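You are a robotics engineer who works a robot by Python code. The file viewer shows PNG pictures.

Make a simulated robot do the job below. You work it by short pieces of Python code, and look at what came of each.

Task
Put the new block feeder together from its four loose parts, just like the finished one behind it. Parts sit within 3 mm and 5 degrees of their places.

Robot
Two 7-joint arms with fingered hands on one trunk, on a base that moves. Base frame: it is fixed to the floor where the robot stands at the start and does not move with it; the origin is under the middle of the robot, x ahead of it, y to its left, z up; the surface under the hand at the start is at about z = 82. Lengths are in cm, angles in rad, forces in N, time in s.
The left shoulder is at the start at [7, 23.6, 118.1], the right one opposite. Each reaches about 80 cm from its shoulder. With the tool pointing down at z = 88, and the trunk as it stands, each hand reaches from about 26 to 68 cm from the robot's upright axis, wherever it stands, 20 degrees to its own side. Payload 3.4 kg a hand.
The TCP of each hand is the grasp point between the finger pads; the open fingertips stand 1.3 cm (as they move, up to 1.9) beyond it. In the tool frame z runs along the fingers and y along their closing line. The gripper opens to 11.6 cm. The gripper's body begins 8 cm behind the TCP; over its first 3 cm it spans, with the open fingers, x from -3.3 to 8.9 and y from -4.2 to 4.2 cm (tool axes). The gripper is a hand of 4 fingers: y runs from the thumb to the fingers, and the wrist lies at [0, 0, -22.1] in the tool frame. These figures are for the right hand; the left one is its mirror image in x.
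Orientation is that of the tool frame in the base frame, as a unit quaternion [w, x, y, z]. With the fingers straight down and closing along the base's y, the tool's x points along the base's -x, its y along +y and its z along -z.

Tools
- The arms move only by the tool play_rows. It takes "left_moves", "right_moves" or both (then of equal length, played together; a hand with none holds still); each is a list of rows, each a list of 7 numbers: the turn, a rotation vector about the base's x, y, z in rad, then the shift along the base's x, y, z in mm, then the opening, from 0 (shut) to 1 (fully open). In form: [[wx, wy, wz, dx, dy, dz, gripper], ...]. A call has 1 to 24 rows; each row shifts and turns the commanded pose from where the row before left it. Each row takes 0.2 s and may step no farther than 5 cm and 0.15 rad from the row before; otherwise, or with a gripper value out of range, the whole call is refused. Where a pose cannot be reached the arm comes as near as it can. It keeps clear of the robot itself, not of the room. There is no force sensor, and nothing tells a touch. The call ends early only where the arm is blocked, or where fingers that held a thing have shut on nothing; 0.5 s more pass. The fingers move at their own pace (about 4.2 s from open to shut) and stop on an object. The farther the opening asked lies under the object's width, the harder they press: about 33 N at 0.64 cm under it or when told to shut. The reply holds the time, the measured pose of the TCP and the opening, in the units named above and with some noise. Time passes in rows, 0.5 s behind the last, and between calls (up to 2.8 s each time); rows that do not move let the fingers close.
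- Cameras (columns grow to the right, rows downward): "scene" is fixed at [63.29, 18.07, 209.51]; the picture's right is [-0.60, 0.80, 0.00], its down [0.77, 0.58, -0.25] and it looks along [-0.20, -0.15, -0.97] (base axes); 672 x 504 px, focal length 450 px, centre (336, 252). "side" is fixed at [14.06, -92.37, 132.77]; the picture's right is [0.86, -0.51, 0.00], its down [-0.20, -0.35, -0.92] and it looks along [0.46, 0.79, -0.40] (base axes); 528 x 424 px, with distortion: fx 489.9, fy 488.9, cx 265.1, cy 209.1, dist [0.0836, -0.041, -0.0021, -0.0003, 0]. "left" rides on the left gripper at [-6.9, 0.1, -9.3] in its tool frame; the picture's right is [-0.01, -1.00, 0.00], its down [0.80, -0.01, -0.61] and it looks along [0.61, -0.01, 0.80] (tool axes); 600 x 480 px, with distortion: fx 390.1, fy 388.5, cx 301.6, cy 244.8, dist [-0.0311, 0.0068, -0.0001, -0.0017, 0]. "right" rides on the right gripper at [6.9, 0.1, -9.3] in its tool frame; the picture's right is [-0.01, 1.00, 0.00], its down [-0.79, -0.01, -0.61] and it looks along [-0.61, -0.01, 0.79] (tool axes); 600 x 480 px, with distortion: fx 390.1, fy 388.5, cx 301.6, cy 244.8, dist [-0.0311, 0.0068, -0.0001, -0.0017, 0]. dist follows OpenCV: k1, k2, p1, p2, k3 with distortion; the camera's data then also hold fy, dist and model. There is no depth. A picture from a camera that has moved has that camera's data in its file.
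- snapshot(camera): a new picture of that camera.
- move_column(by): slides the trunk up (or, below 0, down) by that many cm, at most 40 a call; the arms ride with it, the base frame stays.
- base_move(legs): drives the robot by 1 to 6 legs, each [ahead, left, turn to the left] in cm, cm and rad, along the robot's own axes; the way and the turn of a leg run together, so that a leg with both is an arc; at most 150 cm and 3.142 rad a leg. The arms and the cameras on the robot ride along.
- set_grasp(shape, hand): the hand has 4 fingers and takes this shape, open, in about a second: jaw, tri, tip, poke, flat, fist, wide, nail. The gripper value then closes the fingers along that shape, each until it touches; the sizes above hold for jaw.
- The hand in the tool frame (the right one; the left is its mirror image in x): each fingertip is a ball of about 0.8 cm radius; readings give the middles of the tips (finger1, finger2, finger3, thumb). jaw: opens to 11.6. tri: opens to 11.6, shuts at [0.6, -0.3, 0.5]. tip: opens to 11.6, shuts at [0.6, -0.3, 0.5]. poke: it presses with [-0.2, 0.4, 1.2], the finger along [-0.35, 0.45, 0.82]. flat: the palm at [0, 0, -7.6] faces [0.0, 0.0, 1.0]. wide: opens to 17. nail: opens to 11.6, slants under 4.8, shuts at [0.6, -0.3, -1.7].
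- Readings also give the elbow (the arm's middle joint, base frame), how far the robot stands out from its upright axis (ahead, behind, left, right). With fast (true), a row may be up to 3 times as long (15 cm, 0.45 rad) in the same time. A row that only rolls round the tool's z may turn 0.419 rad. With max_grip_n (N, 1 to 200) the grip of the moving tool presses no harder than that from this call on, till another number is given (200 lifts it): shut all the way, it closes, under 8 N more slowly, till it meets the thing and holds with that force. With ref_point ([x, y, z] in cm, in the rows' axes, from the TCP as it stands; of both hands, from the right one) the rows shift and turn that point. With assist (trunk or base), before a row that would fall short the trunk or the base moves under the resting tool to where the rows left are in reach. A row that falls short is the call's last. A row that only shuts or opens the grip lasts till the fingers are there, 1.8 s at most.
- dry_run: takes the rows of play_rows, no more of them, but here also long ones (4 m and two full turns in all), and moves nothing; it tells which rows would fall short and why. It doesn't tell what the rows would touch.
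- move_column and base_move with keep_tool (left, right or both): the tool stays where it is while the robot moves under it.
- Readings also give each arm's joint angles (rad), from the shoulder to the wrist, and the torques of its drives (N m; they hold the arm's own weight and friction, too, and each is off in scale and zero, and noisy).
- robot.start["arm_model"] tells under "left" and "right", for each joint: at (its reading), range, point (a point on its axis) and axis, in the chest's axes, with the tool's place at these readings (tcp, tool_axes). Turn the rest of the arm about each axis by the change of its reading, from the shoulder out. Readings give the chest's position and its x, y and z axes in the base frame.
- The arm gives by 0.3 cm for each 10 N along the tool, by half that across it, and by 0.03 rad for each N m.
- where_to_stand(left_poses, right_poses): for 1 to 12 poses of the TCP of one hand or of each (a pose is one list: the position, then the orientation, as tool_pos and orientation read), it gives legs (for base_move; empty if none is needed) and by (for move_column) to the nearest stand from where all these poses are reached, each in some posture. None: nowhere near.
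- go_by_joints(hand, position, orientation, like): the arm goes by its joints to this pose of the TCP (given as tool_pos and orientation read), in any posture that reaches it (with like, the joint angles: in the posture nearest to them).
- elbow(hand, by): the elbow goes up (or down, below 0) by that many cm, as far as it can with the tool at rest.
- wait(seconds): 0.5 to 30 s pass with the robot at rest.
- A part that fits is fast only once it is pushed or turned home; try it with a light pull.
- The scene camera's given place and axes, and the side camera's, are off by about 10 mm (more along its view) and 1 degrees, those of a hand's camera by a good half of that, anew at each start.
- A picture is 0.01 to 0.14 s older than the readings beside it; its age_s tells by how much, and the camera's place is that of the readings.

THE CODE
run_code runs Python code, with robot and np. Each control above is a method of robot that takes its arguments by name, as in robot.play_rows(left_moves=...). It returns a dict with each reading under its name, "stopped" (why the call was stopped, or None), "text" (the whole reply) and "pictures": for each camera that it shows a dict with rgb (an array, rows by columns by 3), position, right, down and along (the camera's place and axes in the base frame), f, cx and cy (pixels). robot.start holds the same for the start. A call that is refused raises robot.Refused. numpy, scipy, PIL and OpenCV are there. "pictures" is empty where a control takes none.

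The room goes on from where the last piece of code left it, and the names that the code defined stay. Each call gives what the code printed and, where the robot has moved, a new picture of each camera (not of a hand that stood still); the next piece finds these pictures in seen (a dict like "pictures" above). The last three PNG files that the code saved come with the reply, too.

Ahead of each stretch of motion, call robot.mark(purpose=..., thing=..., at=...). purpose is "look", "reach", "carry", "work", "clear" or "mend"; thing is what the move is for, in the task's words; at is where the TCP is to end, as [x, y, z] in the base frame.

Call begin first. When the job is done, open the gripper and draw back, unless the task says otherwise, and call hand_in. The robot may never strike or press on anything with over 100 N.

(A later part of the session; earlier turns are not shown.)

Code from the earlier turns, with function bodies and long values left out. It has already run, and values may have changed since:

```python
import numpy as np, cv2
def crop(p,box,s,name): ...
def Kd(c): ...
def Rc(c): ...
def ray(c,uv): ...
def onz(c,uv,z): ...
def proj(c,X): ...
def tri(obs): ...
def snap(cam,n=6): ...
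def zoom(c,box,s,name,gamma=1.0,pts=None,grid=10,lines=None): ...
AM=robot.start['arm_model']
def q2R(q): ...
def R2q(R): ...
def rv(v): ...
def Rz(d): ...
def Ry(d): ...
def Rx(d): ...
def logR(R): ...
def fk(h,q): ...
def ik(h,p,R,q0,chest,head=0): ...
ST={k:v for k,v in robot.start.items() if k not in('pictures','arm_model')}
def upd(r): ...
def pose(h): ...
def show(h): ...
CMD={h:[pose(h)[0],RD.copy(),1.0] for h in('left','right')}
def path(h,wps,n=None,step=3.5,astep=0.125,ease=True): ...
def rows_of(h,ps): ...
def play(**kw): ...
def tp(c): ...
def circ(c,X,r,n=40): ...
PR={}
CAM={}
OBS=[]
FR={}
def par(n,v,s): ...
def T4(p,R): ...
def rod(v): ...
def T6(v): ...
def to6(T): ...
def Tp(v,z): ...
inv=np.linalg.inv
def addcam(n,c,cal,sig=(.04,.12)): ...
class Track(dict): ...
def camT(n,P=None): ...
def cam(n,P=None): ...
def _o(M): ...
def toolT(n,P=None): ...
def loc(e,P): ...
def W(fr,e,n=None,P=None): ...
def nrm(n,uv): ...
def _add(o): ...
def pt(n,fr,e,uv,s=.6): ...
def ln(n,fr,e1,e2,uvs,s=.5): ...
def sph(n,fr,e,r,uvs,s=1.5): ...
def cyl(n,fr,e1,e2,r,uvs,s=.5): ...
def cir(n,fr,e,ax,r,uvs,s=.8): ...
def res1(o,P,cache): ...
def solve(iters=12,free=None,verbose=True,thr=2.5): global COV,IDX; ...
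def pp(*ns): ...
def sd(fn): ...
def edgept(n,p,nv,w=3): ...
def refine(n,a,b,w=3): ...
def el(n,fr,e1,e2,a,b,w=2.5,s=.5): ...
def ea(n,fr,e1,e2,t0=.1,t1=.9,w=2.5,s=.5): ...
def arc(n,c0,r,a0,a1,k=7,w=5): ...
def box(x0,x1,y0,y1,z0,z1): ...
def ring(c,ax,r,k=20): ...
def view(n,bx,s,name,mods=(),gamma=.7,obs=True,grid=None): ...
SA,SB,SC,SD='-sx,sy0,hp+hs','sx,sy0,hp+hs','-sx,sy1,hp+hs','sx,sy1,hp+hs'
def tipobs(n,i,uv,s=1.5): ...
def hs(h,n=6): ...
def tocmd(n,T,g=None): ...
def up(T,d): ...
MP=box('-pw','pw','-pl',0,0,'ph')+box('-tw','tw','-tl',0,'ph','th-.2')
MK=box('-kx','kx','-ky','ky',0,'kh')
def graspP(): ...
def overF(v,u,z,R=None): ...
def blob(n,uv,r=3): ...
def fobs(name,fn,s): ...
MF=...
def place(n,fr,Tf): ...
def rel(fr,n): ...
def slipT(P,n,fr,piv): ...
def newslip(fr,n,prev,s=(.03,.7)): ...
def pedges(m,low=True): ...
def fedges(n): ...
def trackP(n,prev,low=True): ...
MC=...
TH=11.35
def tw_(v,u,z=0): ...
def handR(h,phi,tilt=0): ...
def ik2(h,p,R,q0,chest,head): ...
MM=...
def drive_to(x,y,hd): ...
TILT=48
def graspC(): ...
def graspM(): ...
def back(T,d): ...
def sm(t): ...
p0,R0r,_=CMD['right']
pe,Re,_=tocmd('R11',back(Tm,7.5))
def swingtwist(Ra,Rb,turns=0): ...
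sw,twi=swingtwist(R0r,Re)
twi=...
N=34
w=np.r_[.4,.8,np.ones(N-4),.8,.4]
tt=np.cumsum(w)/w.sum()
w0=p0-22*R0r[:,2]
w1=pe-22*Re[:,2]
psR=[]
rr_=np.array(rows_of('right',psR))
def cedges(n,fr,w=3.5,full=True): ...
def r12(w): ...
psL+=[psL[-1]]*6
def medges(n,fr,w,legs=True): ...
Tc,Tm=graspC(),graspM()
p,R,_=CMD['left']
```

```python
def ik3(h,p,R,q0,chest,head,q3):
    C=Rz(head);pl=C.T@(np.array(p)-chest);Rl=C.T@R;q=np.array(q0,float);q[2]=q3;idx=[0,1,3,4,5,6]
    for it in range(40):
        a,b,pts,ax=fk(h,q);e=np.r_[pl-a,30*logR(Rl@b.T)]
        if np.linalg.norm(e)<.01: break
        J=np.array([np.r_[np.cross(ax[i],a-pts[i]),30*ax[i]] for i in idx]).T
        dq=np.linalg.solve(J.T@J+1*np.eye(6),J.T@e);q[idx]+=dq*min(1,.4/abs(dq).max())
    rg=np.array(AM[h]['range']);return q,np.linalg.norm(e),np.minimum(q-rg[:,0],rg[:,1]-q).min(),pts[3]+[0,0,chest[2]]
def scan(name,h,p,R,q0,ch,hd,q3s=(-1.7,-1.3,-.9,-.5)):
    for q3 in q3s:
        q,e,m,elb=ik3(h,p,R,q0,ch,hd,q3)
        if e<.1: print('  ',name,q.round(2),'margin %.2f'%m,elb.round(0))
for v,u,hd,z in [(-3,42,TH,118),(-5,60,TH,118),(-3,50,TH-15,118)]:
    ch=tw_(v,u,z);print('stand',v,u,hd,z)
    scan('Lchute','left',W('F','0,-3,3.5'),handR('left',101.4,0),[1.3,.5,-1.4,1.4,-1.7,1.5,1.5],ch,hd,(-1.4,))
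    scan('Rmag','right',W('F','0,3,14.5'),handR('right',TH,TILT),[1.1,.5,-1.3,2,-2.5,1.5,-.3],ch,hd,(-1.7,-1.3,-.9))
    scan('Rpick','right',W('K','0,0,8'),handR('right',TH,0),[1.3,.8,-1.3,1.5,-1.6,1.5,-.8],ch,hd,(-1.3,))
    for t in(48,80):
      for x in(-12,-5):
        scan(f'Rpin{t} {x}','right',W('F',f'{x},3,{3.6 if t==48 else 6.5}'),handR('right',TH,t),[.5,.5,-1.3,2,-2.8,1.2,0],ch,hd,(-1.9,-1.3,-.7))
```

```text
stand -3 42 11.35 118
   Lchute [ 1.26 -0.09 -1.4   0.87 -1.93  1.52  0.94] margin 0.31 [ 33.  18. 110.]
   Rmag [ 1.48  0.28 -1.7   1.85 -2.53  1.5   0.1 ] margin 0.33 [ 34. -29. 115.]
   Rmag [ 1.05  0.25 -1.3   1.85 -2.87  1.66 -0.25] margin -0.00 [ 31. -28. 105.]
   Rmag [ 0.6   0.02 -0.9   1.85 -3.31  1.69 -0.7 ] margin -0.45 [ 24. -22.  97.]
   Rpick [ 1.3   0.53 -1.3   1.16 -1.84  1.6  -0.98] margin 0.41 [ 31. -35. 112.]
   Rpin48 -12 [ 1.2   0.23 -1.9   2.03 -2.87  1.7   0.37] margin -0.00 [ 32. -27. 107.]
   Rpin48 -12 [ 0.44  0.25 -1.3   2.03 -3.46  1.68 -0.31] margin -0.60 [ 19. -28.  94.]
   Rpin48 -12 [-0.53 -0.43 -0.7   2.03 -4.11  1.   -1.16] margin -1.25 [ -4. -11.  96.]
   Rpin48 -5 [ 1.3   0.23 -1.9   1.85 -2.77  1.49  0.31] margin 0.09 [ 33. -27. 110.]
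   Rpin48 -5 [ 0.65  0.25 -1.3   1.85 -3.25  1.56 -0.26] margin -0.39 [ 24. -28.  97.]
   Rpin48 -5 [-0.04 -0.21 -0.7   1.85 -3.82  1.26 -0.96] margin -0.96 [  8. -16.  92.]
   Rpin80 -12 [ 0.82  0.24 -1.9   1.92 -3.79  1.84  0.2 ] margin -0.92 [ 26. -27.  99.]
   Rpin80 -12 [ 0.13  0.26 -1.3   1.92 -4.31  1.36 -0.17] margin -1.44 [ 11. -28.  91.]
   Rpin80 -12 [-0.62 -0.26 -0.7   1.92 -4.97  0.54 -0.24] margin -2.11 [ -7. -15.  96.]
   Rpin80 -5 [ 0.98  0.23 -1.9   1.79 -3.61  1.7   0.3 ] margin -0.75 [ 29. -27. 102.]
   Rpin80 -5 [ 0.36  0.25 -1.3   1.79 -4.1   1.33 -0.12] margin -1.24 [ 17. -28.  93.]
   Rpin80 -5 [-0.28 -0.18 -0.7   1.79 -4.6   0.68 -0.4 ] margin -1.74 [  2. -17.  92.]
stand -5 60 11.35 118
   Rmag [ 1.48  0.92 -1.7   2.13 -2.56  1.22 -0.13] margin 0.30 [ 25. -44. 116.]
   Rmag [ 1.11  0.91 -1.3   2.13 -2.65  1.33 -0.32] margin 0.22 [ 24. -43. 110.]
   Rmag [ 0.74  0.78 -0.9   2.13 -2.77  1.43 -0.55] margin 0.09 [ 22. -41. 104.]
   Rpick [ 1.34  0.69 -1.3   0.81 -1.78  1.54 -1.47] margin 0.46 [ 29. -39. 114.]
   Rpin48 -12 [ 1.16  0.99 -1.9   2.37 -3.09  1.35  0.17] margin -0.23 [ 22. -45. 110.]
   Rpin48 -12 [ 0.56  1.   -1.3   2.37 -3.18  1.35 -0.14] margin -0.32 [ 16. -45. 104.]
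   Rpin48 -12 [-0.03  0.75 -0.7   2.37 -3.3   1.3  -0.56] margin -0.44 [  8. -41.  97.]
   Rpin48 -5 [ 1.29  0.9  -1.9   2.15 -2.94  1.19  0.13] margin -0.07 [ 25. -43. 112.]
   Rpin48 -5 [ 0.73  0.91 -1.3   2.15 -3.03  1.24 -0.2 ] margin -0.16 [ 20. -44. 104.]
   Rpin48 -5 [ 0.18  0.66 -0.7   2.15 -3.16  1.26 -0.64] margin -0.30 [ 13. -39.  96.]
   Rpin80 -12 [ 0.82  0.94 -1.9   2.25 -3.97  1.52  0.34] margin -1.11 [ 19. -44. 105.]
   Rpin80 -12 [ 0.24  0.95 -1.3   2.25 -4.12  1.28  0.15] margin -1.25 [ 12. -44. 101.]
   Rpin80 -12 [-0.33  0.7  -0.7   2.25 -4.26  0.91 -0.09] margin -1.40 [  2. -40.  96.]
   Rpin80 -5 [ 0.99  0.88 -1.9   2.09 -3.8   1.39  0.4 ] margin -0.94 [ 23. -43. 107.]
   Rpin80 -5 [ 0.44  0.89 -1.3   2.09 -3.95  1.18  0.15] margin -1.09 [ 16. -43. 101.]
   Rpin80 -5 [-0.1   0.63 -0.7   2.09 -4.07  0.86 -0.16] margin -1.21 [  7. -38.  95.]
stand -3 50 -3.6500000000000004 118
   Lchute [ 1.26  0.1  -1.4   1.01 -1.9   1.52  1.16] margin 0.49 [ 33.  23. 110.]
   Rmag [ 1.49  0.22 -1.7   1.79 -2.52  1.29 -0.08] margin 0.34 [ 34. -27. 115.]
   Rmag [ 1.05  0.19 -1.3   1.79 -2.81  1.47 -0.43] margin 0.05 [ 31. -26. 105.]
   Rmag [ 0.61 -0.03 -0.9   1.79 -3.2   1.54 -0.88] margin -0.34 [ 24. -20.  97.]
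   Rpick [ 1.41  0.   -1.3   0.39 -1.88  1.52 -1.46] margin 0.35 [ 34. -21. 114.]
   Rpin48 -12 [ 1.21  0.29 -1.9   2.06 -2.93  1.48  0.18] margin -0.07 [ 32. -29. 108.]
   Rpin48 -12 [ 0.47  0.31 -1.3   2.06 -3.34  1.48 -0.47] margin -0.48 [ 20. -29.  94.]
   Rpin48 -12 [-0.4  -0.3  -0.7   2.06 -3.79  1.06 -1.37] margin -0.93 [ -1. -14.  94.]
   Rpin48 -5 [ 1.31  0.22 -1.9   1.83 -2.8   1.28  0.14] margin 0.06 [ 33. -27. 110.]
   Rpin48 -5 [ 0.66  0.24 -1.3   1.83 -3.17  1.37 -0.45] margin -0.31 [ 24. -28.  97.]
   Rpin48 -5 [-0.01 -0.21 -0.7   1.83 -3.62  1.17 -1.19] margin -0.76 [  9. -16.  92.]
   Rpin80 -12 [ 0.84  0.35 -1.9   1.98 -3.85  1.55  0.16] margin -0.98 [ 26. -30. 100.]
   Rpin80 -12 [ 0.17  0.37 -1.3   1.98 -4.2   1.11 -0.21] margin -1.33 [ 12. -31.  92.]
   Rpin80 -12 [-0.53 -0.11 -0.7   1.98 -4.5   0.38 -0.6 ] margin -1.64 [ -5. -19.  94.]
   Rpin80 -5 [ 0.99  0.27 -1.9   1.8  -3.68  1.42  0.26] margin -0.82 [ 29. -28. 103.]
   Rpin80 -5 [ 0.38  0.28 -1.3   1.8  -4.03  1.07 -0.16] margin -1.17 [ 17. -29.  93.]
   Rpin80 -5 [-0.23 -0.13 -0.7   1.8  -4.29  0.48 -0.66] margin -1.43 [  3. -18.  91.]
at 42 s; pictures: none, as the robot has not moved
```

```python
def relpos(x,y,z):
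    b=ST['robot x, y, heading'];return rv([0,0,b[2]])@np.array([x,y,z],float)+[b[0],b[1],0]
OBS[:]=[o for o in OBS if not(o['n']=='R13' and o['e']==('-lx1,-ly,0','-lx1,ly,0'))]
CH0=inv(toolT('L13'))@FR['C0'](PR,None);par('CH',np.zeros(6),[.3,.3,.15,2,2,2])
FR['CH']=lambda P,n:toolT(n,P)@slipT(P,n,'CH',[0,0,.4])@CH0@T6(P['CH'])
robot.mark(purpose='reach',thing='blue magazine (right hand), while the left hand lifts the orange chute',at=Tm[:3,3].round(1).tolist())
p,R,_=CMD['left']
psL=path('left',[(p+[-.3,.3,3],R,0),(relpos(44,14,97.5),handR('left',101.4),0)],n=15)
psR=path('right',[tocmd('R13',back(Tm,4),.56),tocmd('R13',Tm,.52)],n=10);psR=[tuple(CMD['right'])]*5+psR
r=play(left=psL,right=psR)
addcam('L15',hs('left'),'left');addcam('R15',hs('right'),'right')
view('R15',(100,40,500,360),3,'b.png',[('M0',MM)],gamma=.5);print(to6(inv(toolT('R15'))@Tm))
```

```text
t 46.1 left [58.05, -39.23, 97.54] [0.002, 0.776, -0.631, 0.001] grip 3.54 
 tips [[-1.94, 2.71, 0.42], [1.87, 2.54, 0.41], [1.89, -2.39, 0.46], [-1.87, -2.36, 0.41]] 
 q [1.473, 0.768, -1.414, 1.932, -1.606, 1.676, 1.161] 
 tau [10.73, 0.36, 6.49, 0.41, -0.13, 0.11, 0.0] elbow [37.83, -16.28, 116.62] chest [18.68, -61.61, 118.24] base [17.95, -61.73, 0.203]
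 err pos [-0.17 -0.08  0.04] rot deg [-0.25  0.06  0.37]
t 46.1 right [75.03, -46.33, 92.88] [-0.275, 0.67, 0.621, 0.299] grip 6.06 
 tips [[1.95, 3.78, 0.5], [-1.9, 3.87, 0.5], [-1.91, -3.77, 0.51], [1.95, -3.87, 0.39]] 
 q [1.162, 0.433, -1.278, 1.309, -1.496, 0.852, -2.218] 
 tau [16.18, -1.26, 5.15, 4.23, 0.24, -0.35, -0.05] elbow [55.79, -87.55, 108.72] chest [18.68, -61.61, 118.24] base [17.95, -61.73, 0.203]
 err pos [-0.18  0.02 -0.04] rot deg [-0.34 -0.3   0.05]
>> left joints allow a turn about the tool's z of: [4.014, -1.745]
>> right joints allow a turn about the tool's z of: [6.283, -0.698]
[-0.18   0.091 -0.013  0.154 -0.241  0.152]
at 46 s; pictures: scene, right, left, side, b.png
```

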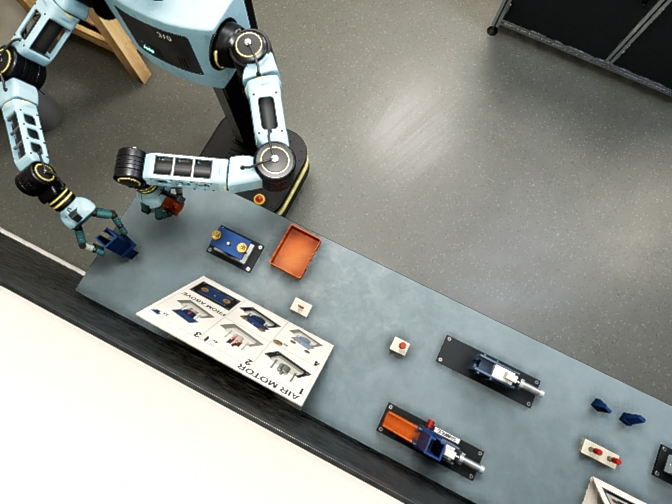

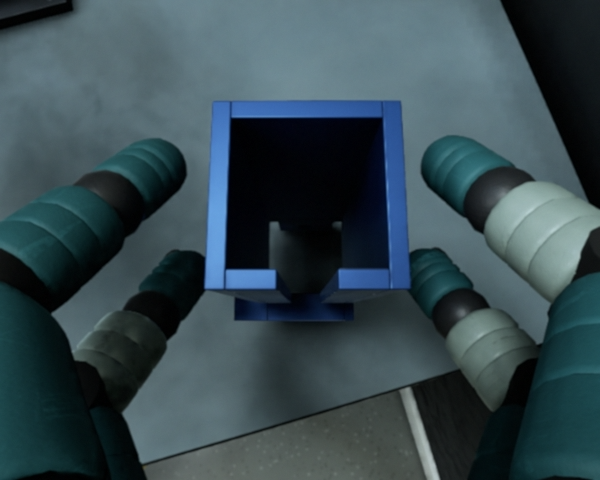

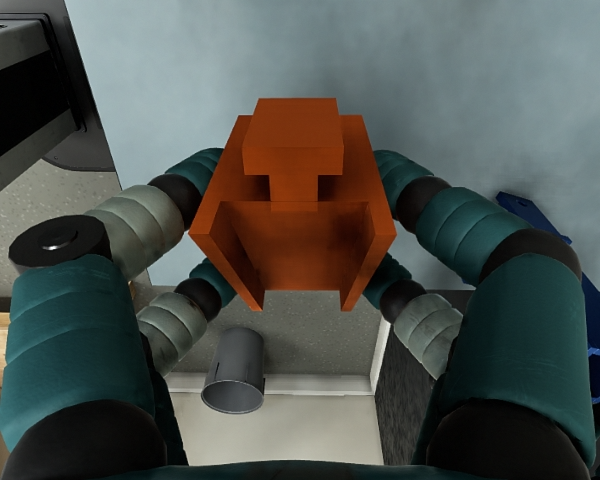

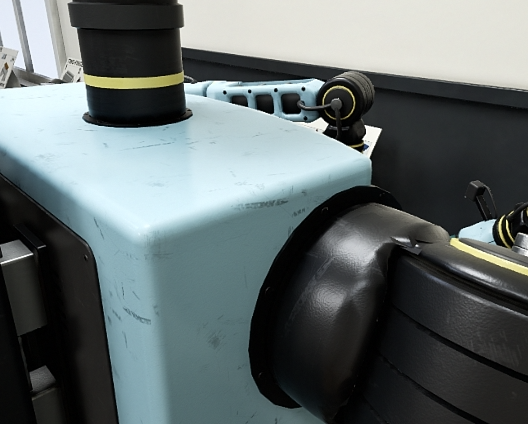

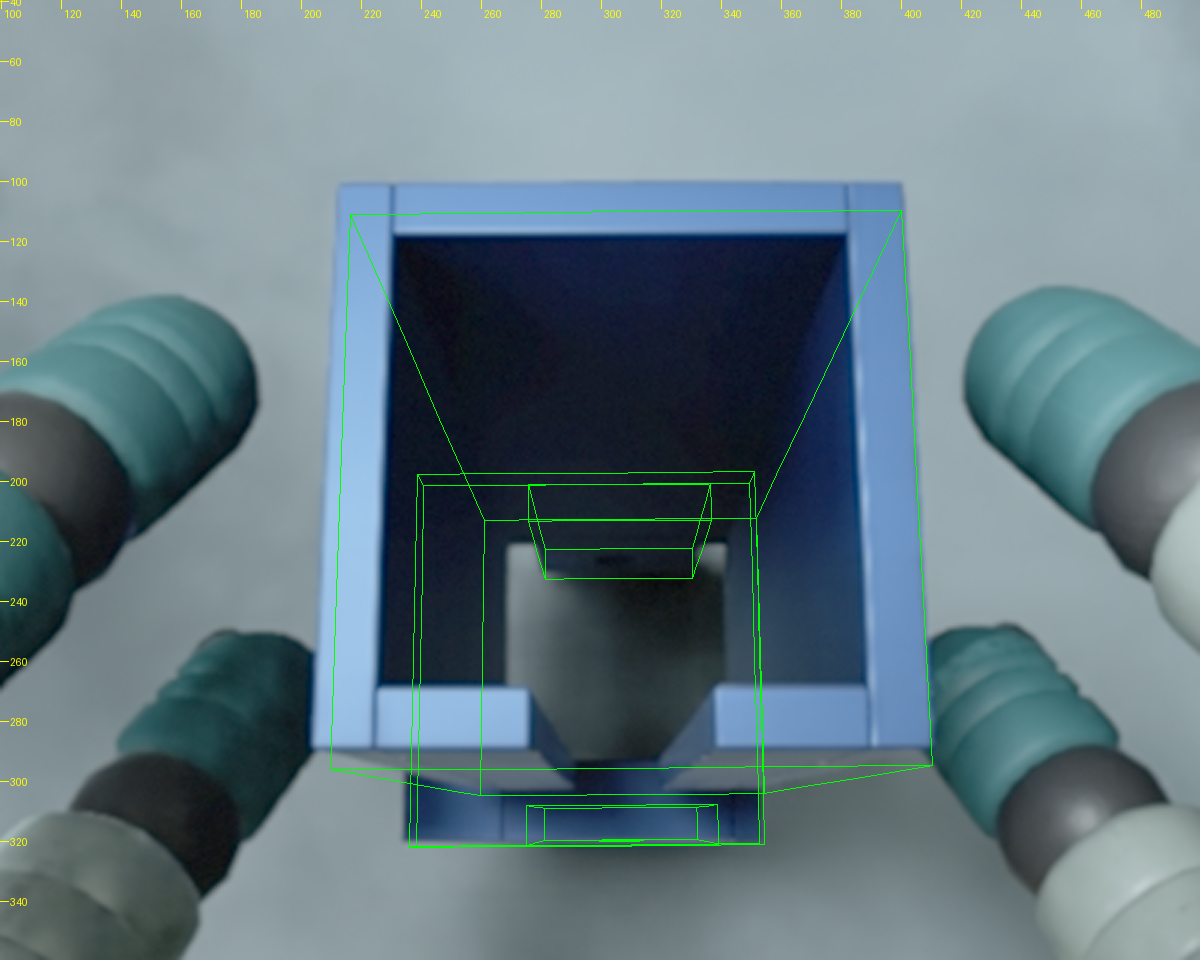

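```python
n='R15'
for e,uv in [('mt,mu,mh',(212,100.5)),('mt,-mu,mh',(400.7,100)),('-mt,mu,mh',(203.3,288.7)),('-mt,-mu,mh',(410,288))]: pt(n,'M0',e,uv,1.)
solve(verbose=False)
def medges2(n,fr,w):
    E=[('mt,-mu,mh','mt,mu,mh',.1,.9),('-mt,mu,mh','mt,mu,mh',.25,.9),('-mt,-mu,mh','mt,-mu,mh',.25,.9),('mi,-mi,mh','mi,mi,mh',.1,.9),('-mi,mi,mh','mi,mi,mh',.1,.9),('-mi,-mi,mh','mi,-mi,mh',.1,.9),('-mt,ms,mh','-mt,mu,mh',.15,.85),('-mt,-ms,mh','-mt,-mu,mh',.15,.85),('-mi,ms,mh','-mi,mi,mh',.25,.85),('-mi,-ms,mh','-mi,-mi,mh',.25,.85),
       ('-fx,fy,mf','-mt,fy,mf',.15,.85),('-fx,-fy0,mf','-mt,-fy0,mf',.15,.85),('-fx,-fy0,mf','-fx,fy,mf',.08,.92),('-mi,mi,ml','mi,mi,ml',.45,.92),('-mi,-mi,ml','mi,-mi,ml',.45,.92)]
    for a,b,t0_,t1_ in E: ea(n,fr,a,b,t0_,t1_,w=w,s=.6)
medges2(n,'M0',3);solve();pp('cal_right n_R15 n_R13 M0 mt mu mh mi fx fy ml mf')
Tm=graspM();print(to6(inv(toolT('R15'))@Tm))
A=inv(FR['M0'](PR,None))@toolT(n)
for t in ST['right_fingertips']: print((A@np.r_[t,1])[:3])
view('R15',(190,85,430,335),4,'b.png',[('M0',MM+box('-mi','mi','-mi','mi','ml','ml'))],gamma=.45)
```

```text
cost 367.5 n 1263 it 3
  big L6 F ('-bw,0,hp', '-bw,0,bh') [ 0.3 -1.3]
  big L8 F ('bw,0,bh-.1', 'bw,bl,bh-.1') [1.4 0.3]
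cal_right [-0.08  -0.006  0.688 -0.634 -0.137 -0.006] +- [0.027 0.045 0.062 0.105 0.092 0.102]
n_R15 [ 0.026  0.104  0.164  0.118  0.047 -0.08 ] +- [0.046 0.05  0.043 0.115 0.099 0.117]
n_R13 [-0.022 -0.133 -0.035 -0.147 -0.054  0.002] +- [0.049 0.054 0.052 0.118 0.108 0.124]
M0 [ 75.119 -45.998  85.327] +- [0.043 0.047 0.147]
mt 2.003 +- [0.007]
mu 2.003 +- [0.007]
mh 13.873 +- [0.035]
mi 1.608 +- [0.006]
fx 2.726 +- [0.017]
fy 2.994 +- [0.014]
ml 4.383 +- [0.037]
mf 4.988 +- [0.036]
[ 0.041  0.039 -0.14   0.055 -0.359  0.323]
[ 1.409 -3.731 11.934]
[-1.149 -3.843  9.057]
[-1.171  3.797  9.006]
[ 1.304  3.919 11.97 ]
at 46 s; pictures: b.png
```

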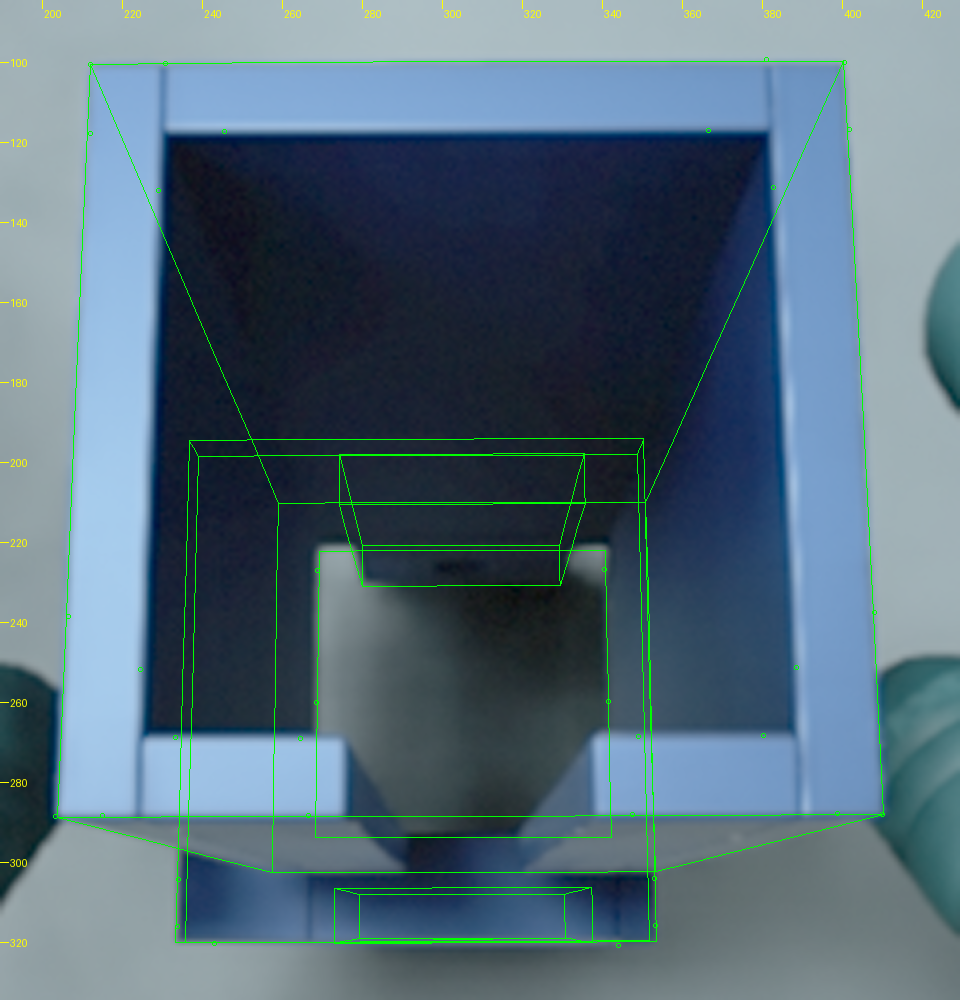

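```python
p,R,_=CMD['right']
r=play(right=[(p,R,0.0)],max_grip_n=25)
addcam('R16',hs('right'),'right');view('R16',(100,40,500,360),3,'b.png',[('M0',MM)],gamma=.5)
psR=path('right',[(p+[0,-.3,3.5],R,0),(relpos(53,-27,104.5),handR('right',TH+.2,TILT),0)])
print(len(psR),robot.dry_run(right_moves=rows_of('right',psR))['text'])
```

```text
t 48.2 right [75.03, -46.32, 92.83] [-0.275, 0.67, 0.621, 0.299] grip 3.51 
 tips [[1.95, 2.52, 0.51], [-1.94, 2.5, 0.46], [-1.91, -2.43, 0.4], [1.93, -2.54, 0.43]] 
 q [1.159, 0.431, -1.279, 1.307, -1.496, 0.848, -2.222] 
 tau [16.1, -0.72, 5.43, 4.45, 0.31, -0.43, -0.05] elbow [55.27, -87.32, 108.7] chest [18.62, -61.62, 118.48] base [17.95, -61.73, 0.203]
 err pos [-0.18  0.03 -0.09] rot deg [-0.34 -0.3   0.05]
>> right joints allow a turn about the tool's z of: [6.283, -0.698]
14 every row is in reach
right fingertips at the last pose, as now bent (base frame): [[77.3, -79.7, 105.6], [74.8, -80.3, 102.8], [73.7, -75.5, 102.8], [76.2, -75.0, 105.6]]
at 48 s; pictures: scene, right, side, b.png
```

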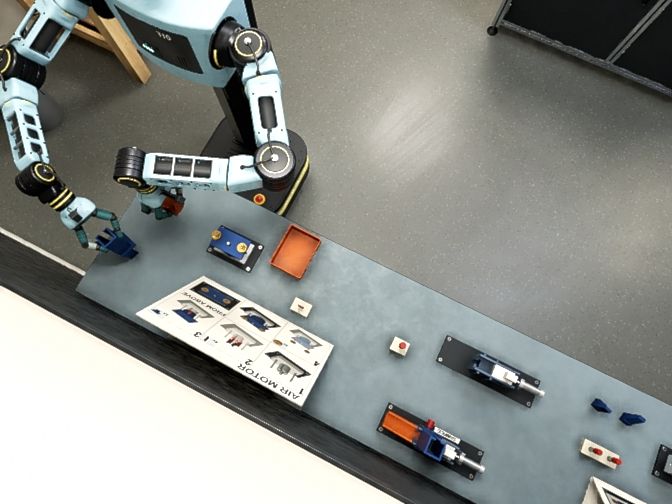

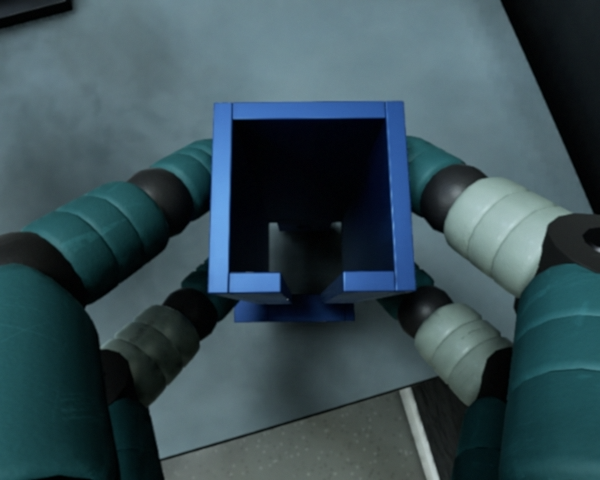

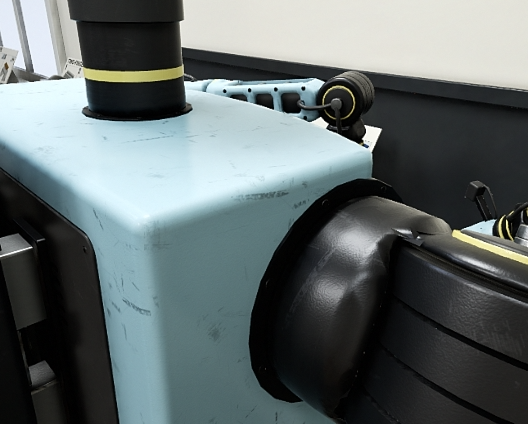

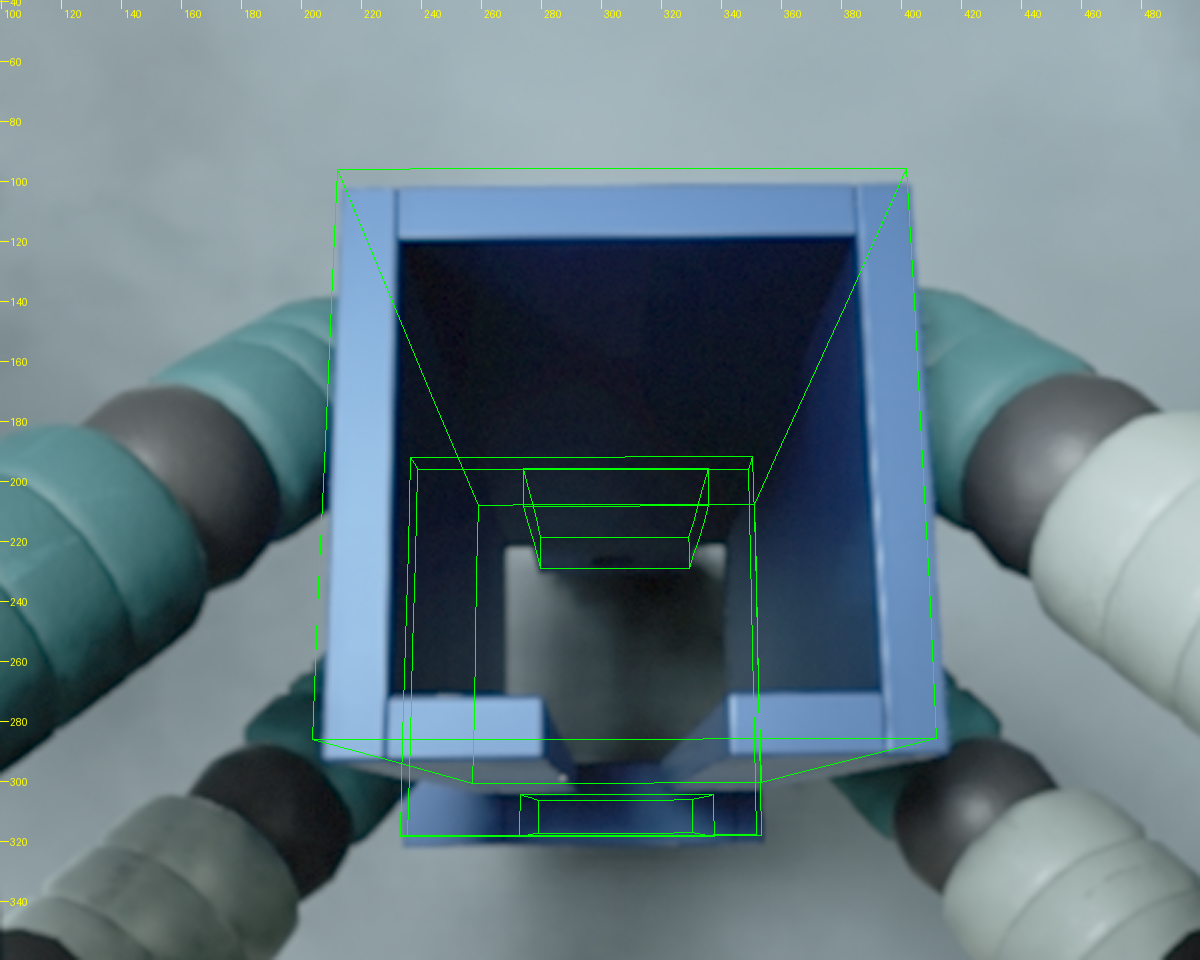

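```python
robot.mark(purpose='carry',thing='blue magazine and orange chute to the new feeder',at=W('F','0,-3.15,3.3').round(1).tolist())
r=play(right=psR)
addcam('R17',hs('right'),'right')
MH0=inv(toolT('R15'))@FR['M0'](PR,None);par('MH',np.zeros(6),[.2,.2,.2,2,2,2])
FR['MH']=lambda P,n:toolT(n,P)@slipT(P,n,'MH',[0,0,.4])@T6(P['MH'])@MH0
view('R17',(190,85,430,335),4,'b.png',[('MH',MM)],gamma=.45)
```

```text
t 52.4 right [75.1, -77.66, 104.56] [-0.039, 0.909, 0.092, 0.404] grip 3.51 
 tips [[1.95, 2.52, 0.51], [-1.94, 2.5, 0.46], [-1.91, -2.43, 0.4], [1.93, -2.54, 0.43]] 
 q [1.33, 1.342, -1.26, 2.293, -2.269, 1.19, -0.518] 
 tau [9.94, 0.95, 5.53, 1.69, -0.91, -0.16, 0.02] elbow [43.61, -107.15, 116.81] chest [18.54, -61.89, 117.89] base [17.95, -61.73, 0.203]
 err pos [-0.21 -0.17  0.06] rot deg [-0.21  0.05 -0.08]
>> right joints allow a turn about the tool's z of: [3.491, -2.443]
at 52 s; pictures: scene, right, side, b.png
```

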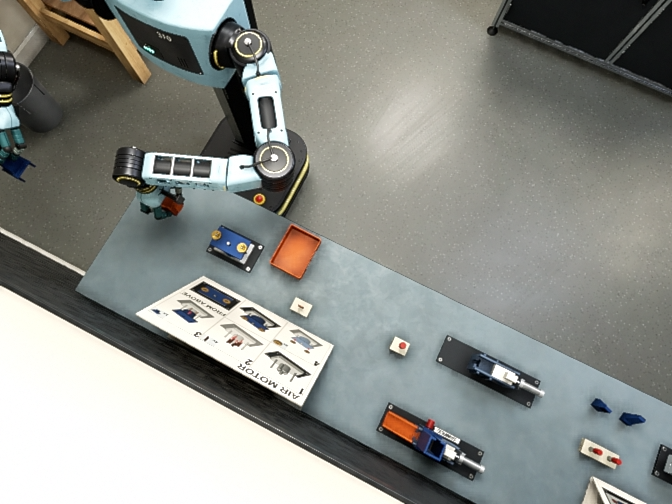

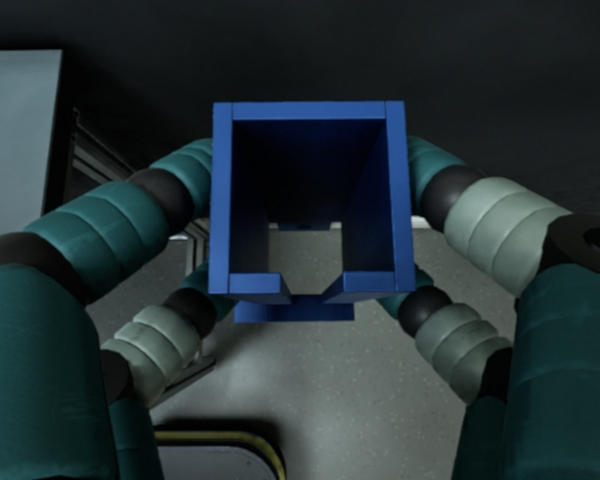

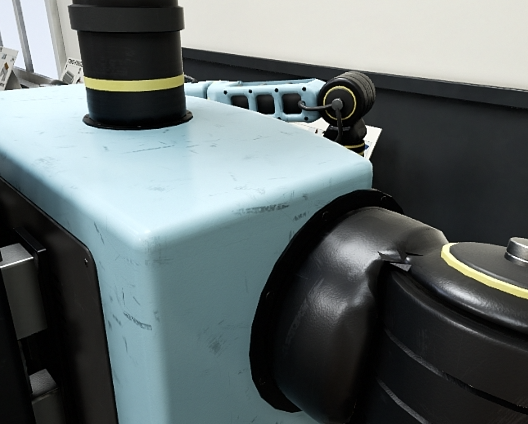

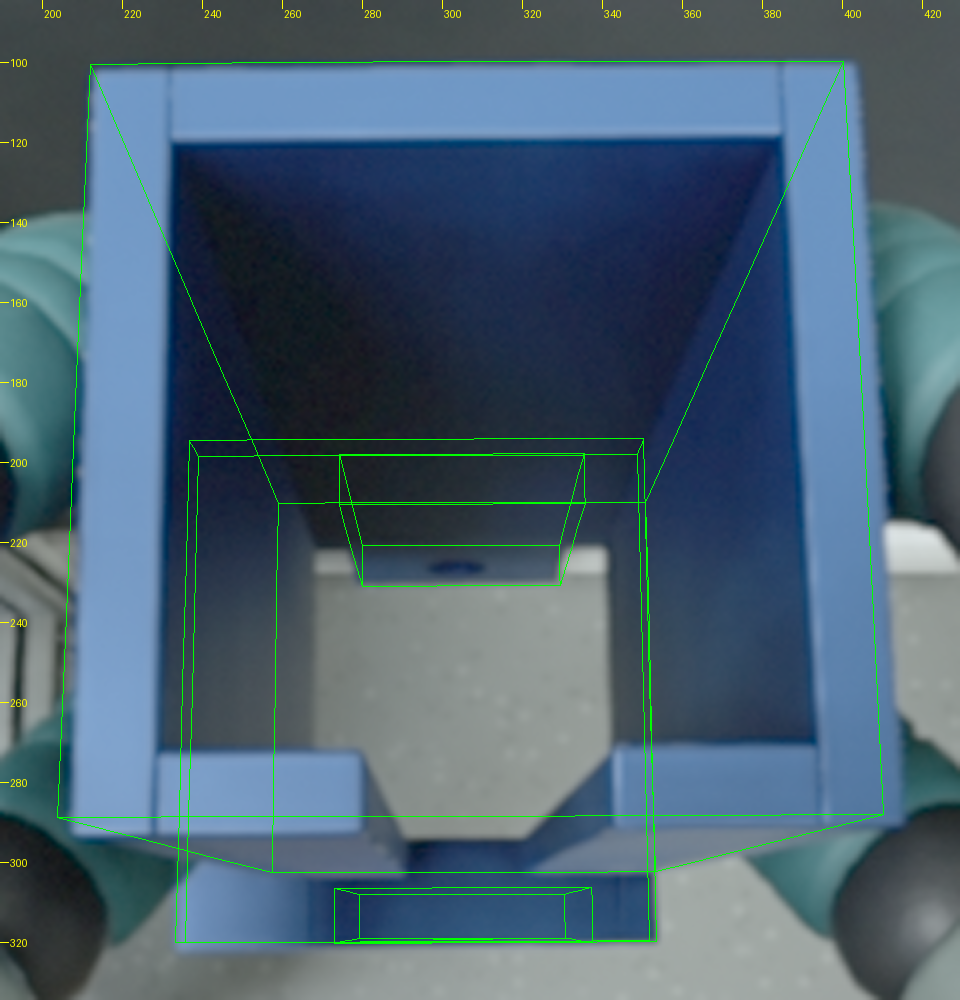

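```python
s=tw_(-2.5,41);drive_to(s[0],s[1],TH)
addcam('L18',hs('left'),'left');addcam('R18',hs('right'),'right')
for h,n in(('left','L18'),('right','R18')):
    CMD[h][0],CMD[h][1]=pose(h);CAM[n]['cmd']=[CMD[h][0].copy(),CMD[h][1].copy(),CMD[h][2]]
view('L18',(0,0,600,480),2,'a.png',[('F',MF),('CH',MC),('PF',MP)]);view('R18',(0,0,600,480),2,'b.png',[('K',MK)])
```

```text
leg [ -7.693 105.075] -0.004905129898643612
left err pos [-0.24  0.19  0.08] rot deg [ 0.09 -0.07  0.01]
right err pos [-0.29  0.18 -0.13] rot deg [-0.08  0.11 -0.12]
time_s: 57.9
left_tool_pos: [30.24, 60.61, 97.58]
left_orientation: [-0.001, 0.772, -0.635, 0.0]
left_grip_width: 3.53
left_shape: tip
left_fingertips: [[-1.88, 2.5, 0.42], [1.87, 2.54, 0.41], [1.89, -2.39, 0.46], [-1.87, -2.36, 0.41]]
left_joint angles: [1.48, 0.764, -1.414, 1.929, -1.604, 1.679, 1.154]
left_joint torques: [11.28, -0.34, 6.42, 0.47, -0.1, 0.08, 0.03]
left_elbow: [10.42, 83.93, 116.61]
right_tool_pos: [47.08, 22.17, 104.37]
right_orientation: [-0.039, 0.91, 0.089, 0.404]
right_grip_width: 3.53
right_shape: jaw
right_fingertips: [[1.95, 2.52, 0.51], [-1.94, 2.52, 0.49], [-1.91, -2.43, 0.4], [1.93, -2.54, 0.43]]
right_joint angles: [1.328, 1.342, -1.262, 2.293, -2.272, 1.189, -0.517]
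right_joint torques: [9.92, 2.46, 5.7, 2.53, -0.8, -0.37, -0.16]
right_elbow: [15.23, -7.25, 116.77]
trunk travel left (down, up): [-68.6, 25.4]
robot x, y, heading: [-9.91, 38.04, 0.198]
stands out: [55.6, 26.3, 46.8, 56.5]
chest position: [-9.43, 38.32, 117.97]
chest axes: [[0.9805, 0.1964, -0.003], [-0.1964, 0.9805, 0.0013], [0.0032, -0.0007, 1.0]]
at 58 s; pictures: scene, right, left, side, a.png, b.png
```

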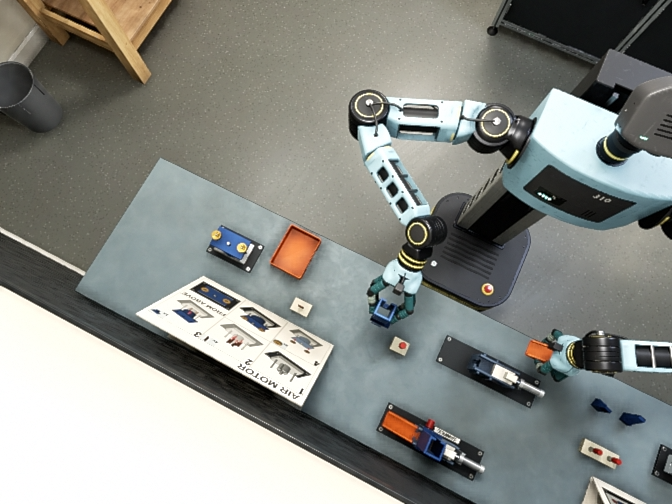

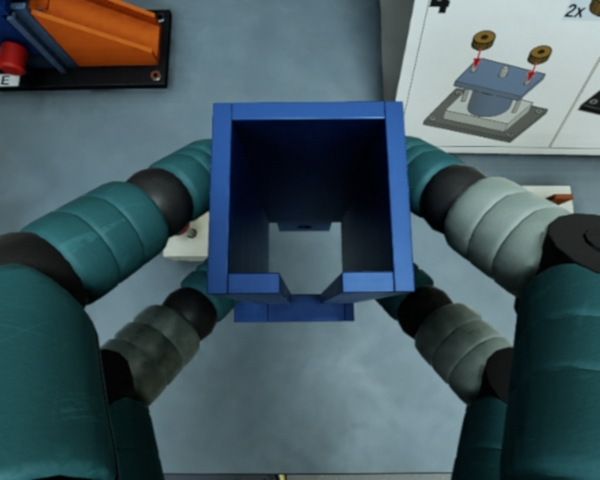

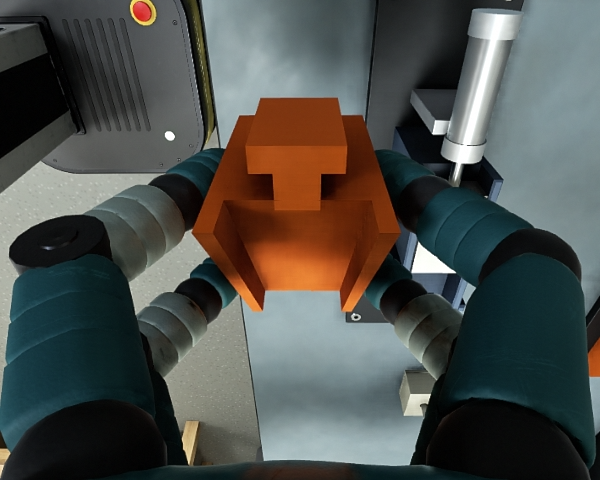

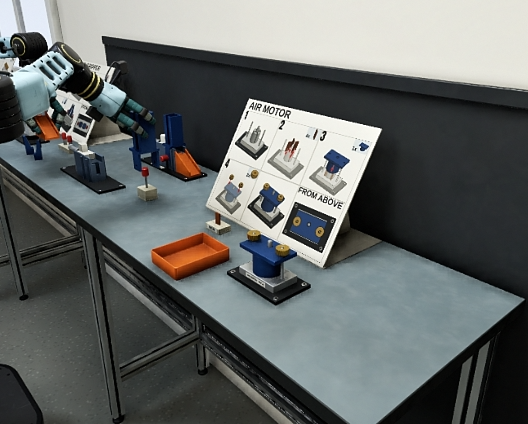

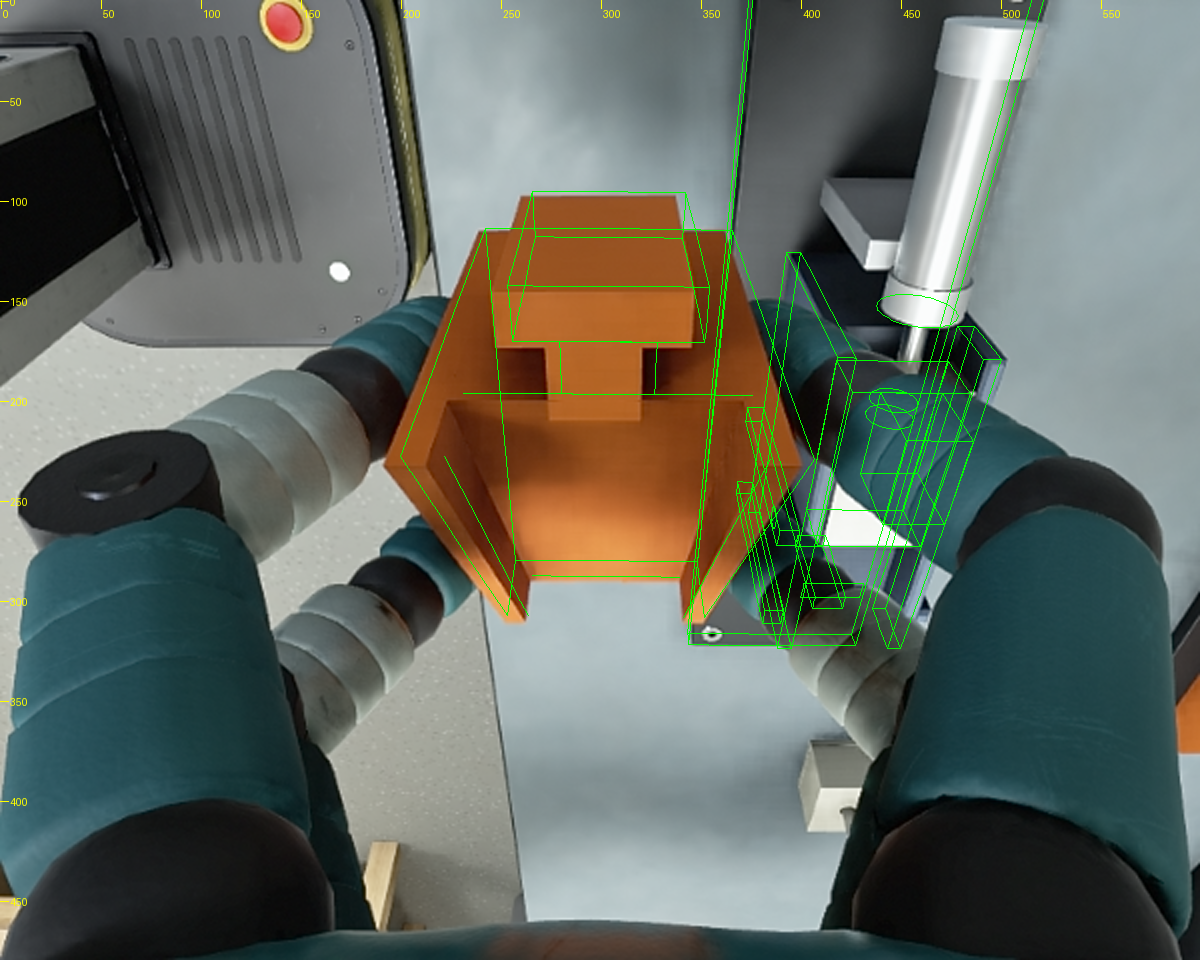

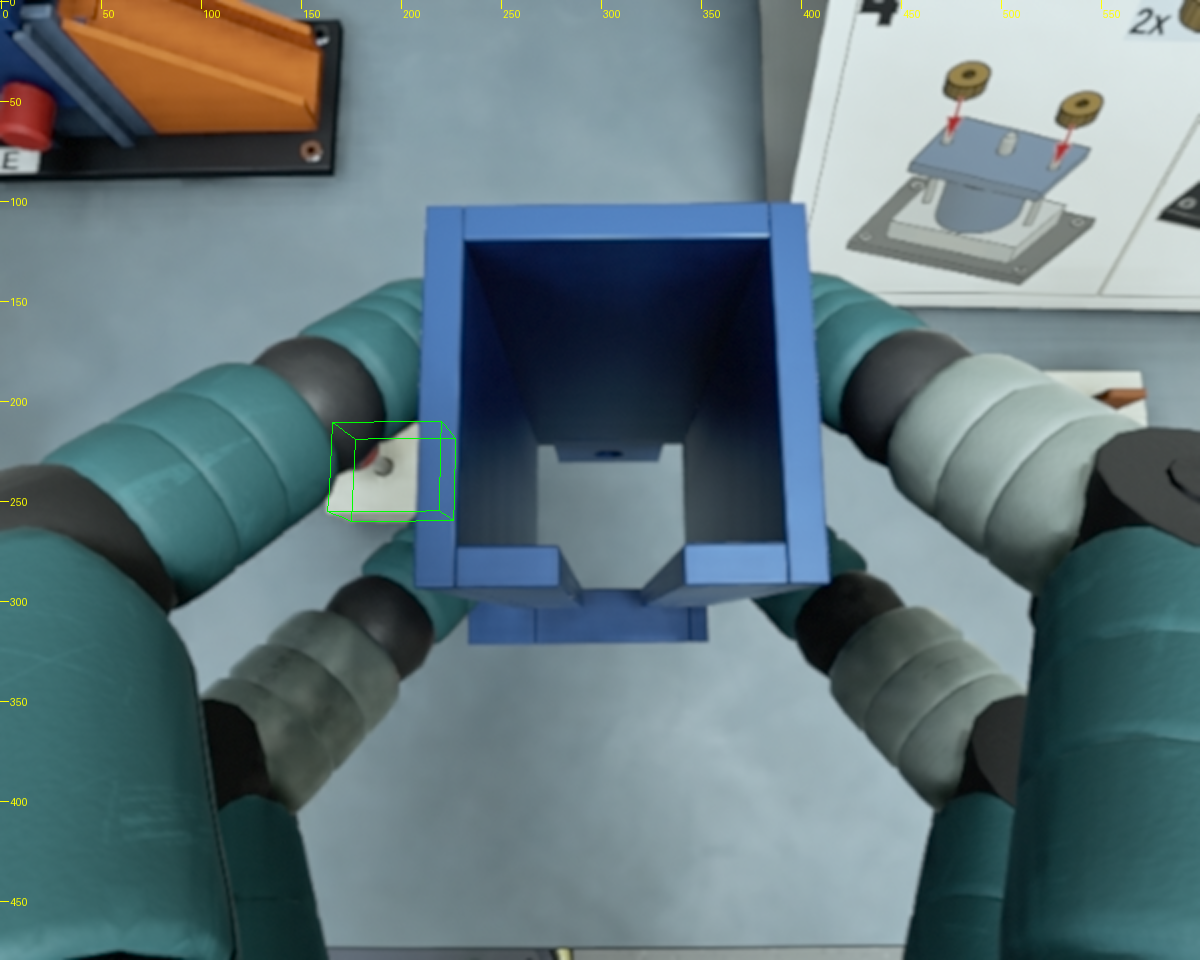

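```python
n='L18'
for e,uv in [('-tq,t2,ct',(245.3,145)),('tq,t2,ct',(346.7,145.3)),('-cx,0,cb',(192,231.5)),('cx,0,cb',(400,232.5)),('cx,-cl,cf',(351,310.5))]: pt(n,'CH',e,uv,1.5)
solve(verbose=False);cedges(n,'CH',2.5)
pt(n,'F',SA,blob(n,(355.5,316.5),2),.7);ea(n,'F','-px,bl,hp','-px,py1,hp',.2,.8,s=1);ea(n,'F','-bx,b1,hp','bx,b1,hp',.1,.7);ea(n,'F','-bx,b0,hp','-bx,b0,bz');ea(n,'F','-px,py0,hp','px,py0,hp',.05,.5)
medges2('R18','MH',4.5);solve(verbose=False);medges2('R18','MH',2)
def farleg(n,fr,w=2): 
    ea(n,fr,'lx0,-ly,0','lx0,ly,0',.1,.9,w=w,s=.5);ea(n,fr,'lx0,-ly,0','lx0,-ly,ml',.1,.4,w=w,s=.6);ea(n,fr,'lx0,ly,0','lx0,ly,ml',.1,.4,w=w,s=.6)
farleg('R18','MH')
ea('R18','G','-px,py0,0','-px,bl,0',.03,.45,w=3);ea('R18','G','-px,py0,0','px,py0,0',w=3);ea('R18','K','-kx,-ky,0','-kx,ky,0',.45,.9)
solve();pp('CH MH lx0 ly tq tn t1 t2 tb sw sn s1 s2 fh hp');rel('CH',n)
def cy(): return (PR['s1']+PR['s2']-PR['t1']-PR['t2'])/2
I3=np.eye(3)
robot.mark(purpose='carry',thing='orange chute into the T-slot of the new feeder',at=place(n,'CH',T4([0,cy(),PR['hp']],I3))[:3,3].round(1).tolist())
ps=path('left',[tocmd(n,place(n,'CH',T4(x,I3)),0) for x in([-.8,1.5,11.2],[0,-.9,8.6],[0,-.5,4.6])],step=2.6)
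print(len(ps),robot.dry_run(left_moves=rows_of('left',ps))['text'])
```

```text
cost 392.7 n 1357 it 2
  big L6 F ('-bw,0,hp', '-bw,0,bh') [ 0.3 -1.3]
  big L8 F ('bw,0,bh-.1', 'bw,bl,bh-.1') [1.4 0.3]
CH [-0.115 -0.018  0.096 -0.12  -0.292  0.674] +- [0.016 0.031 0.067 0.132 0.13  0.137]
MH [-0.001  0.032 -0.055  0.609  0.242 -0.05 ] +- [0.033 0.016 0.063 0.127 0.136 0.12 ]
lx0 2.172 +- [0.029]
ly 1.391 +- [0.012]
tq 1.007 +- [0.006]
tn 0.507 +- [0.004]
t1 0.634 +- [0.019]
t2 1.247 +- [0.018]
tb 2.176 +- [0.067]
sw 1.044 +- [0.006]
sn 0.536 +- [0.005]
s1 0.561 +- [0.01]
s2 1.239 +- [0.01]
fh 6.131 +- [0.029]
hp 0.706 +- [0.032]
in feeder frame CH L18 [-8.023 15.874 12.983  0.057 -0.157  0.374] +- [0.04  0.05  0.077 0.168 0.177 0.167]
12 every row is in reach
left fingertips at the last pose, as now bent (base frame): [[38.5, 47.6, 88.7], [39.2, 43.9, 88.7], [44.0, 44.8, 88.7], [43.3, 48.5, 88.7]]
at 58 s; pictures: scene, side
```

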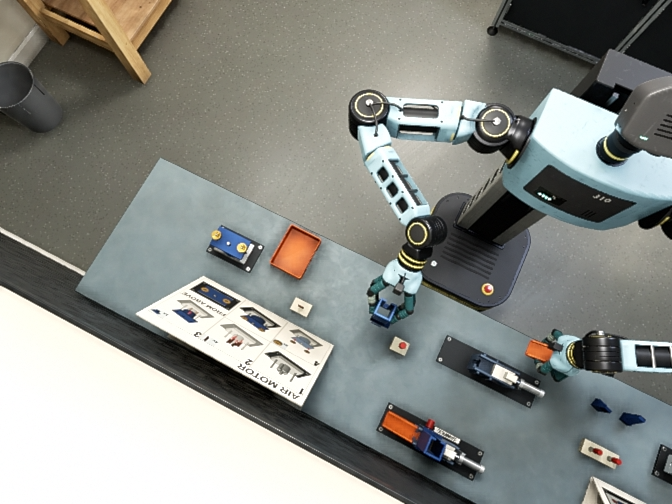

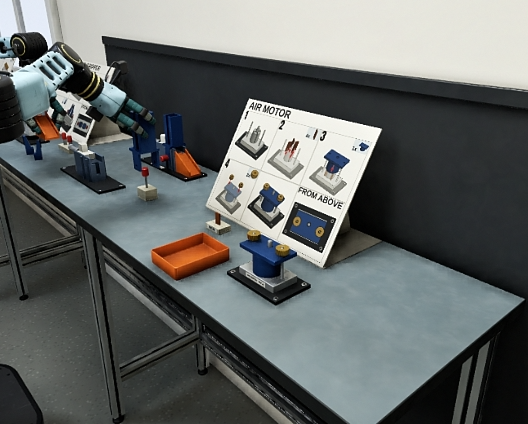

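```python
r=play(left=ps)
addcam('L19',hs('left'),'left');newslip('CH','L19','L18');rel('CH','L19')
MF2=MF+box('bw','rx','r0','r1','hp','rh')+[('-cw,0,fh','cw,0,fh')]
view('L19',(170,0,430,200),5,'a.png',[('F',MF2),('CH',MC)],gamma=.6);view('L19',(170,0,430,200),5,'b.png',gamma=.6)
```

```text
t 61.5 left [41.33, 46.16, 89.21] [0.001, 0.77, -0.638, -0.001] grip 3.53 
 tips [[-1.88, 2.5, 0.42], [1.87, 2.54, 0.41], [1.89, -2.39, 0.46], [-1.87, -2.36, 0.41]] 
 q [1.4, 0.077, -1.532, 1.131, -1.733, 1.517, 1.045] 
 tau [13.39, -0.76, 5.56, 0.86, -0.09, 0.04, -0.01] elbow [19.21, 67.31, 113.27] chest [-9.4, 38.3, 117.97] base [-9.91, 38.04, 0.198]
 err pos [0.03 0.04 0.01] rot deg [-0.02  0.09 -0.04]
>> left joints allow a turn about the tool's z of: [4.014, -1.92]
in feeder frame CH L19 [ 0.016 -0.178  4.591 -0.206 -0.025 -0.068] +- [0.038 0.048 0.043 0.132 0.13  0.131]
at 62 s; pictures: scene, left, side, a.png, b.png
```

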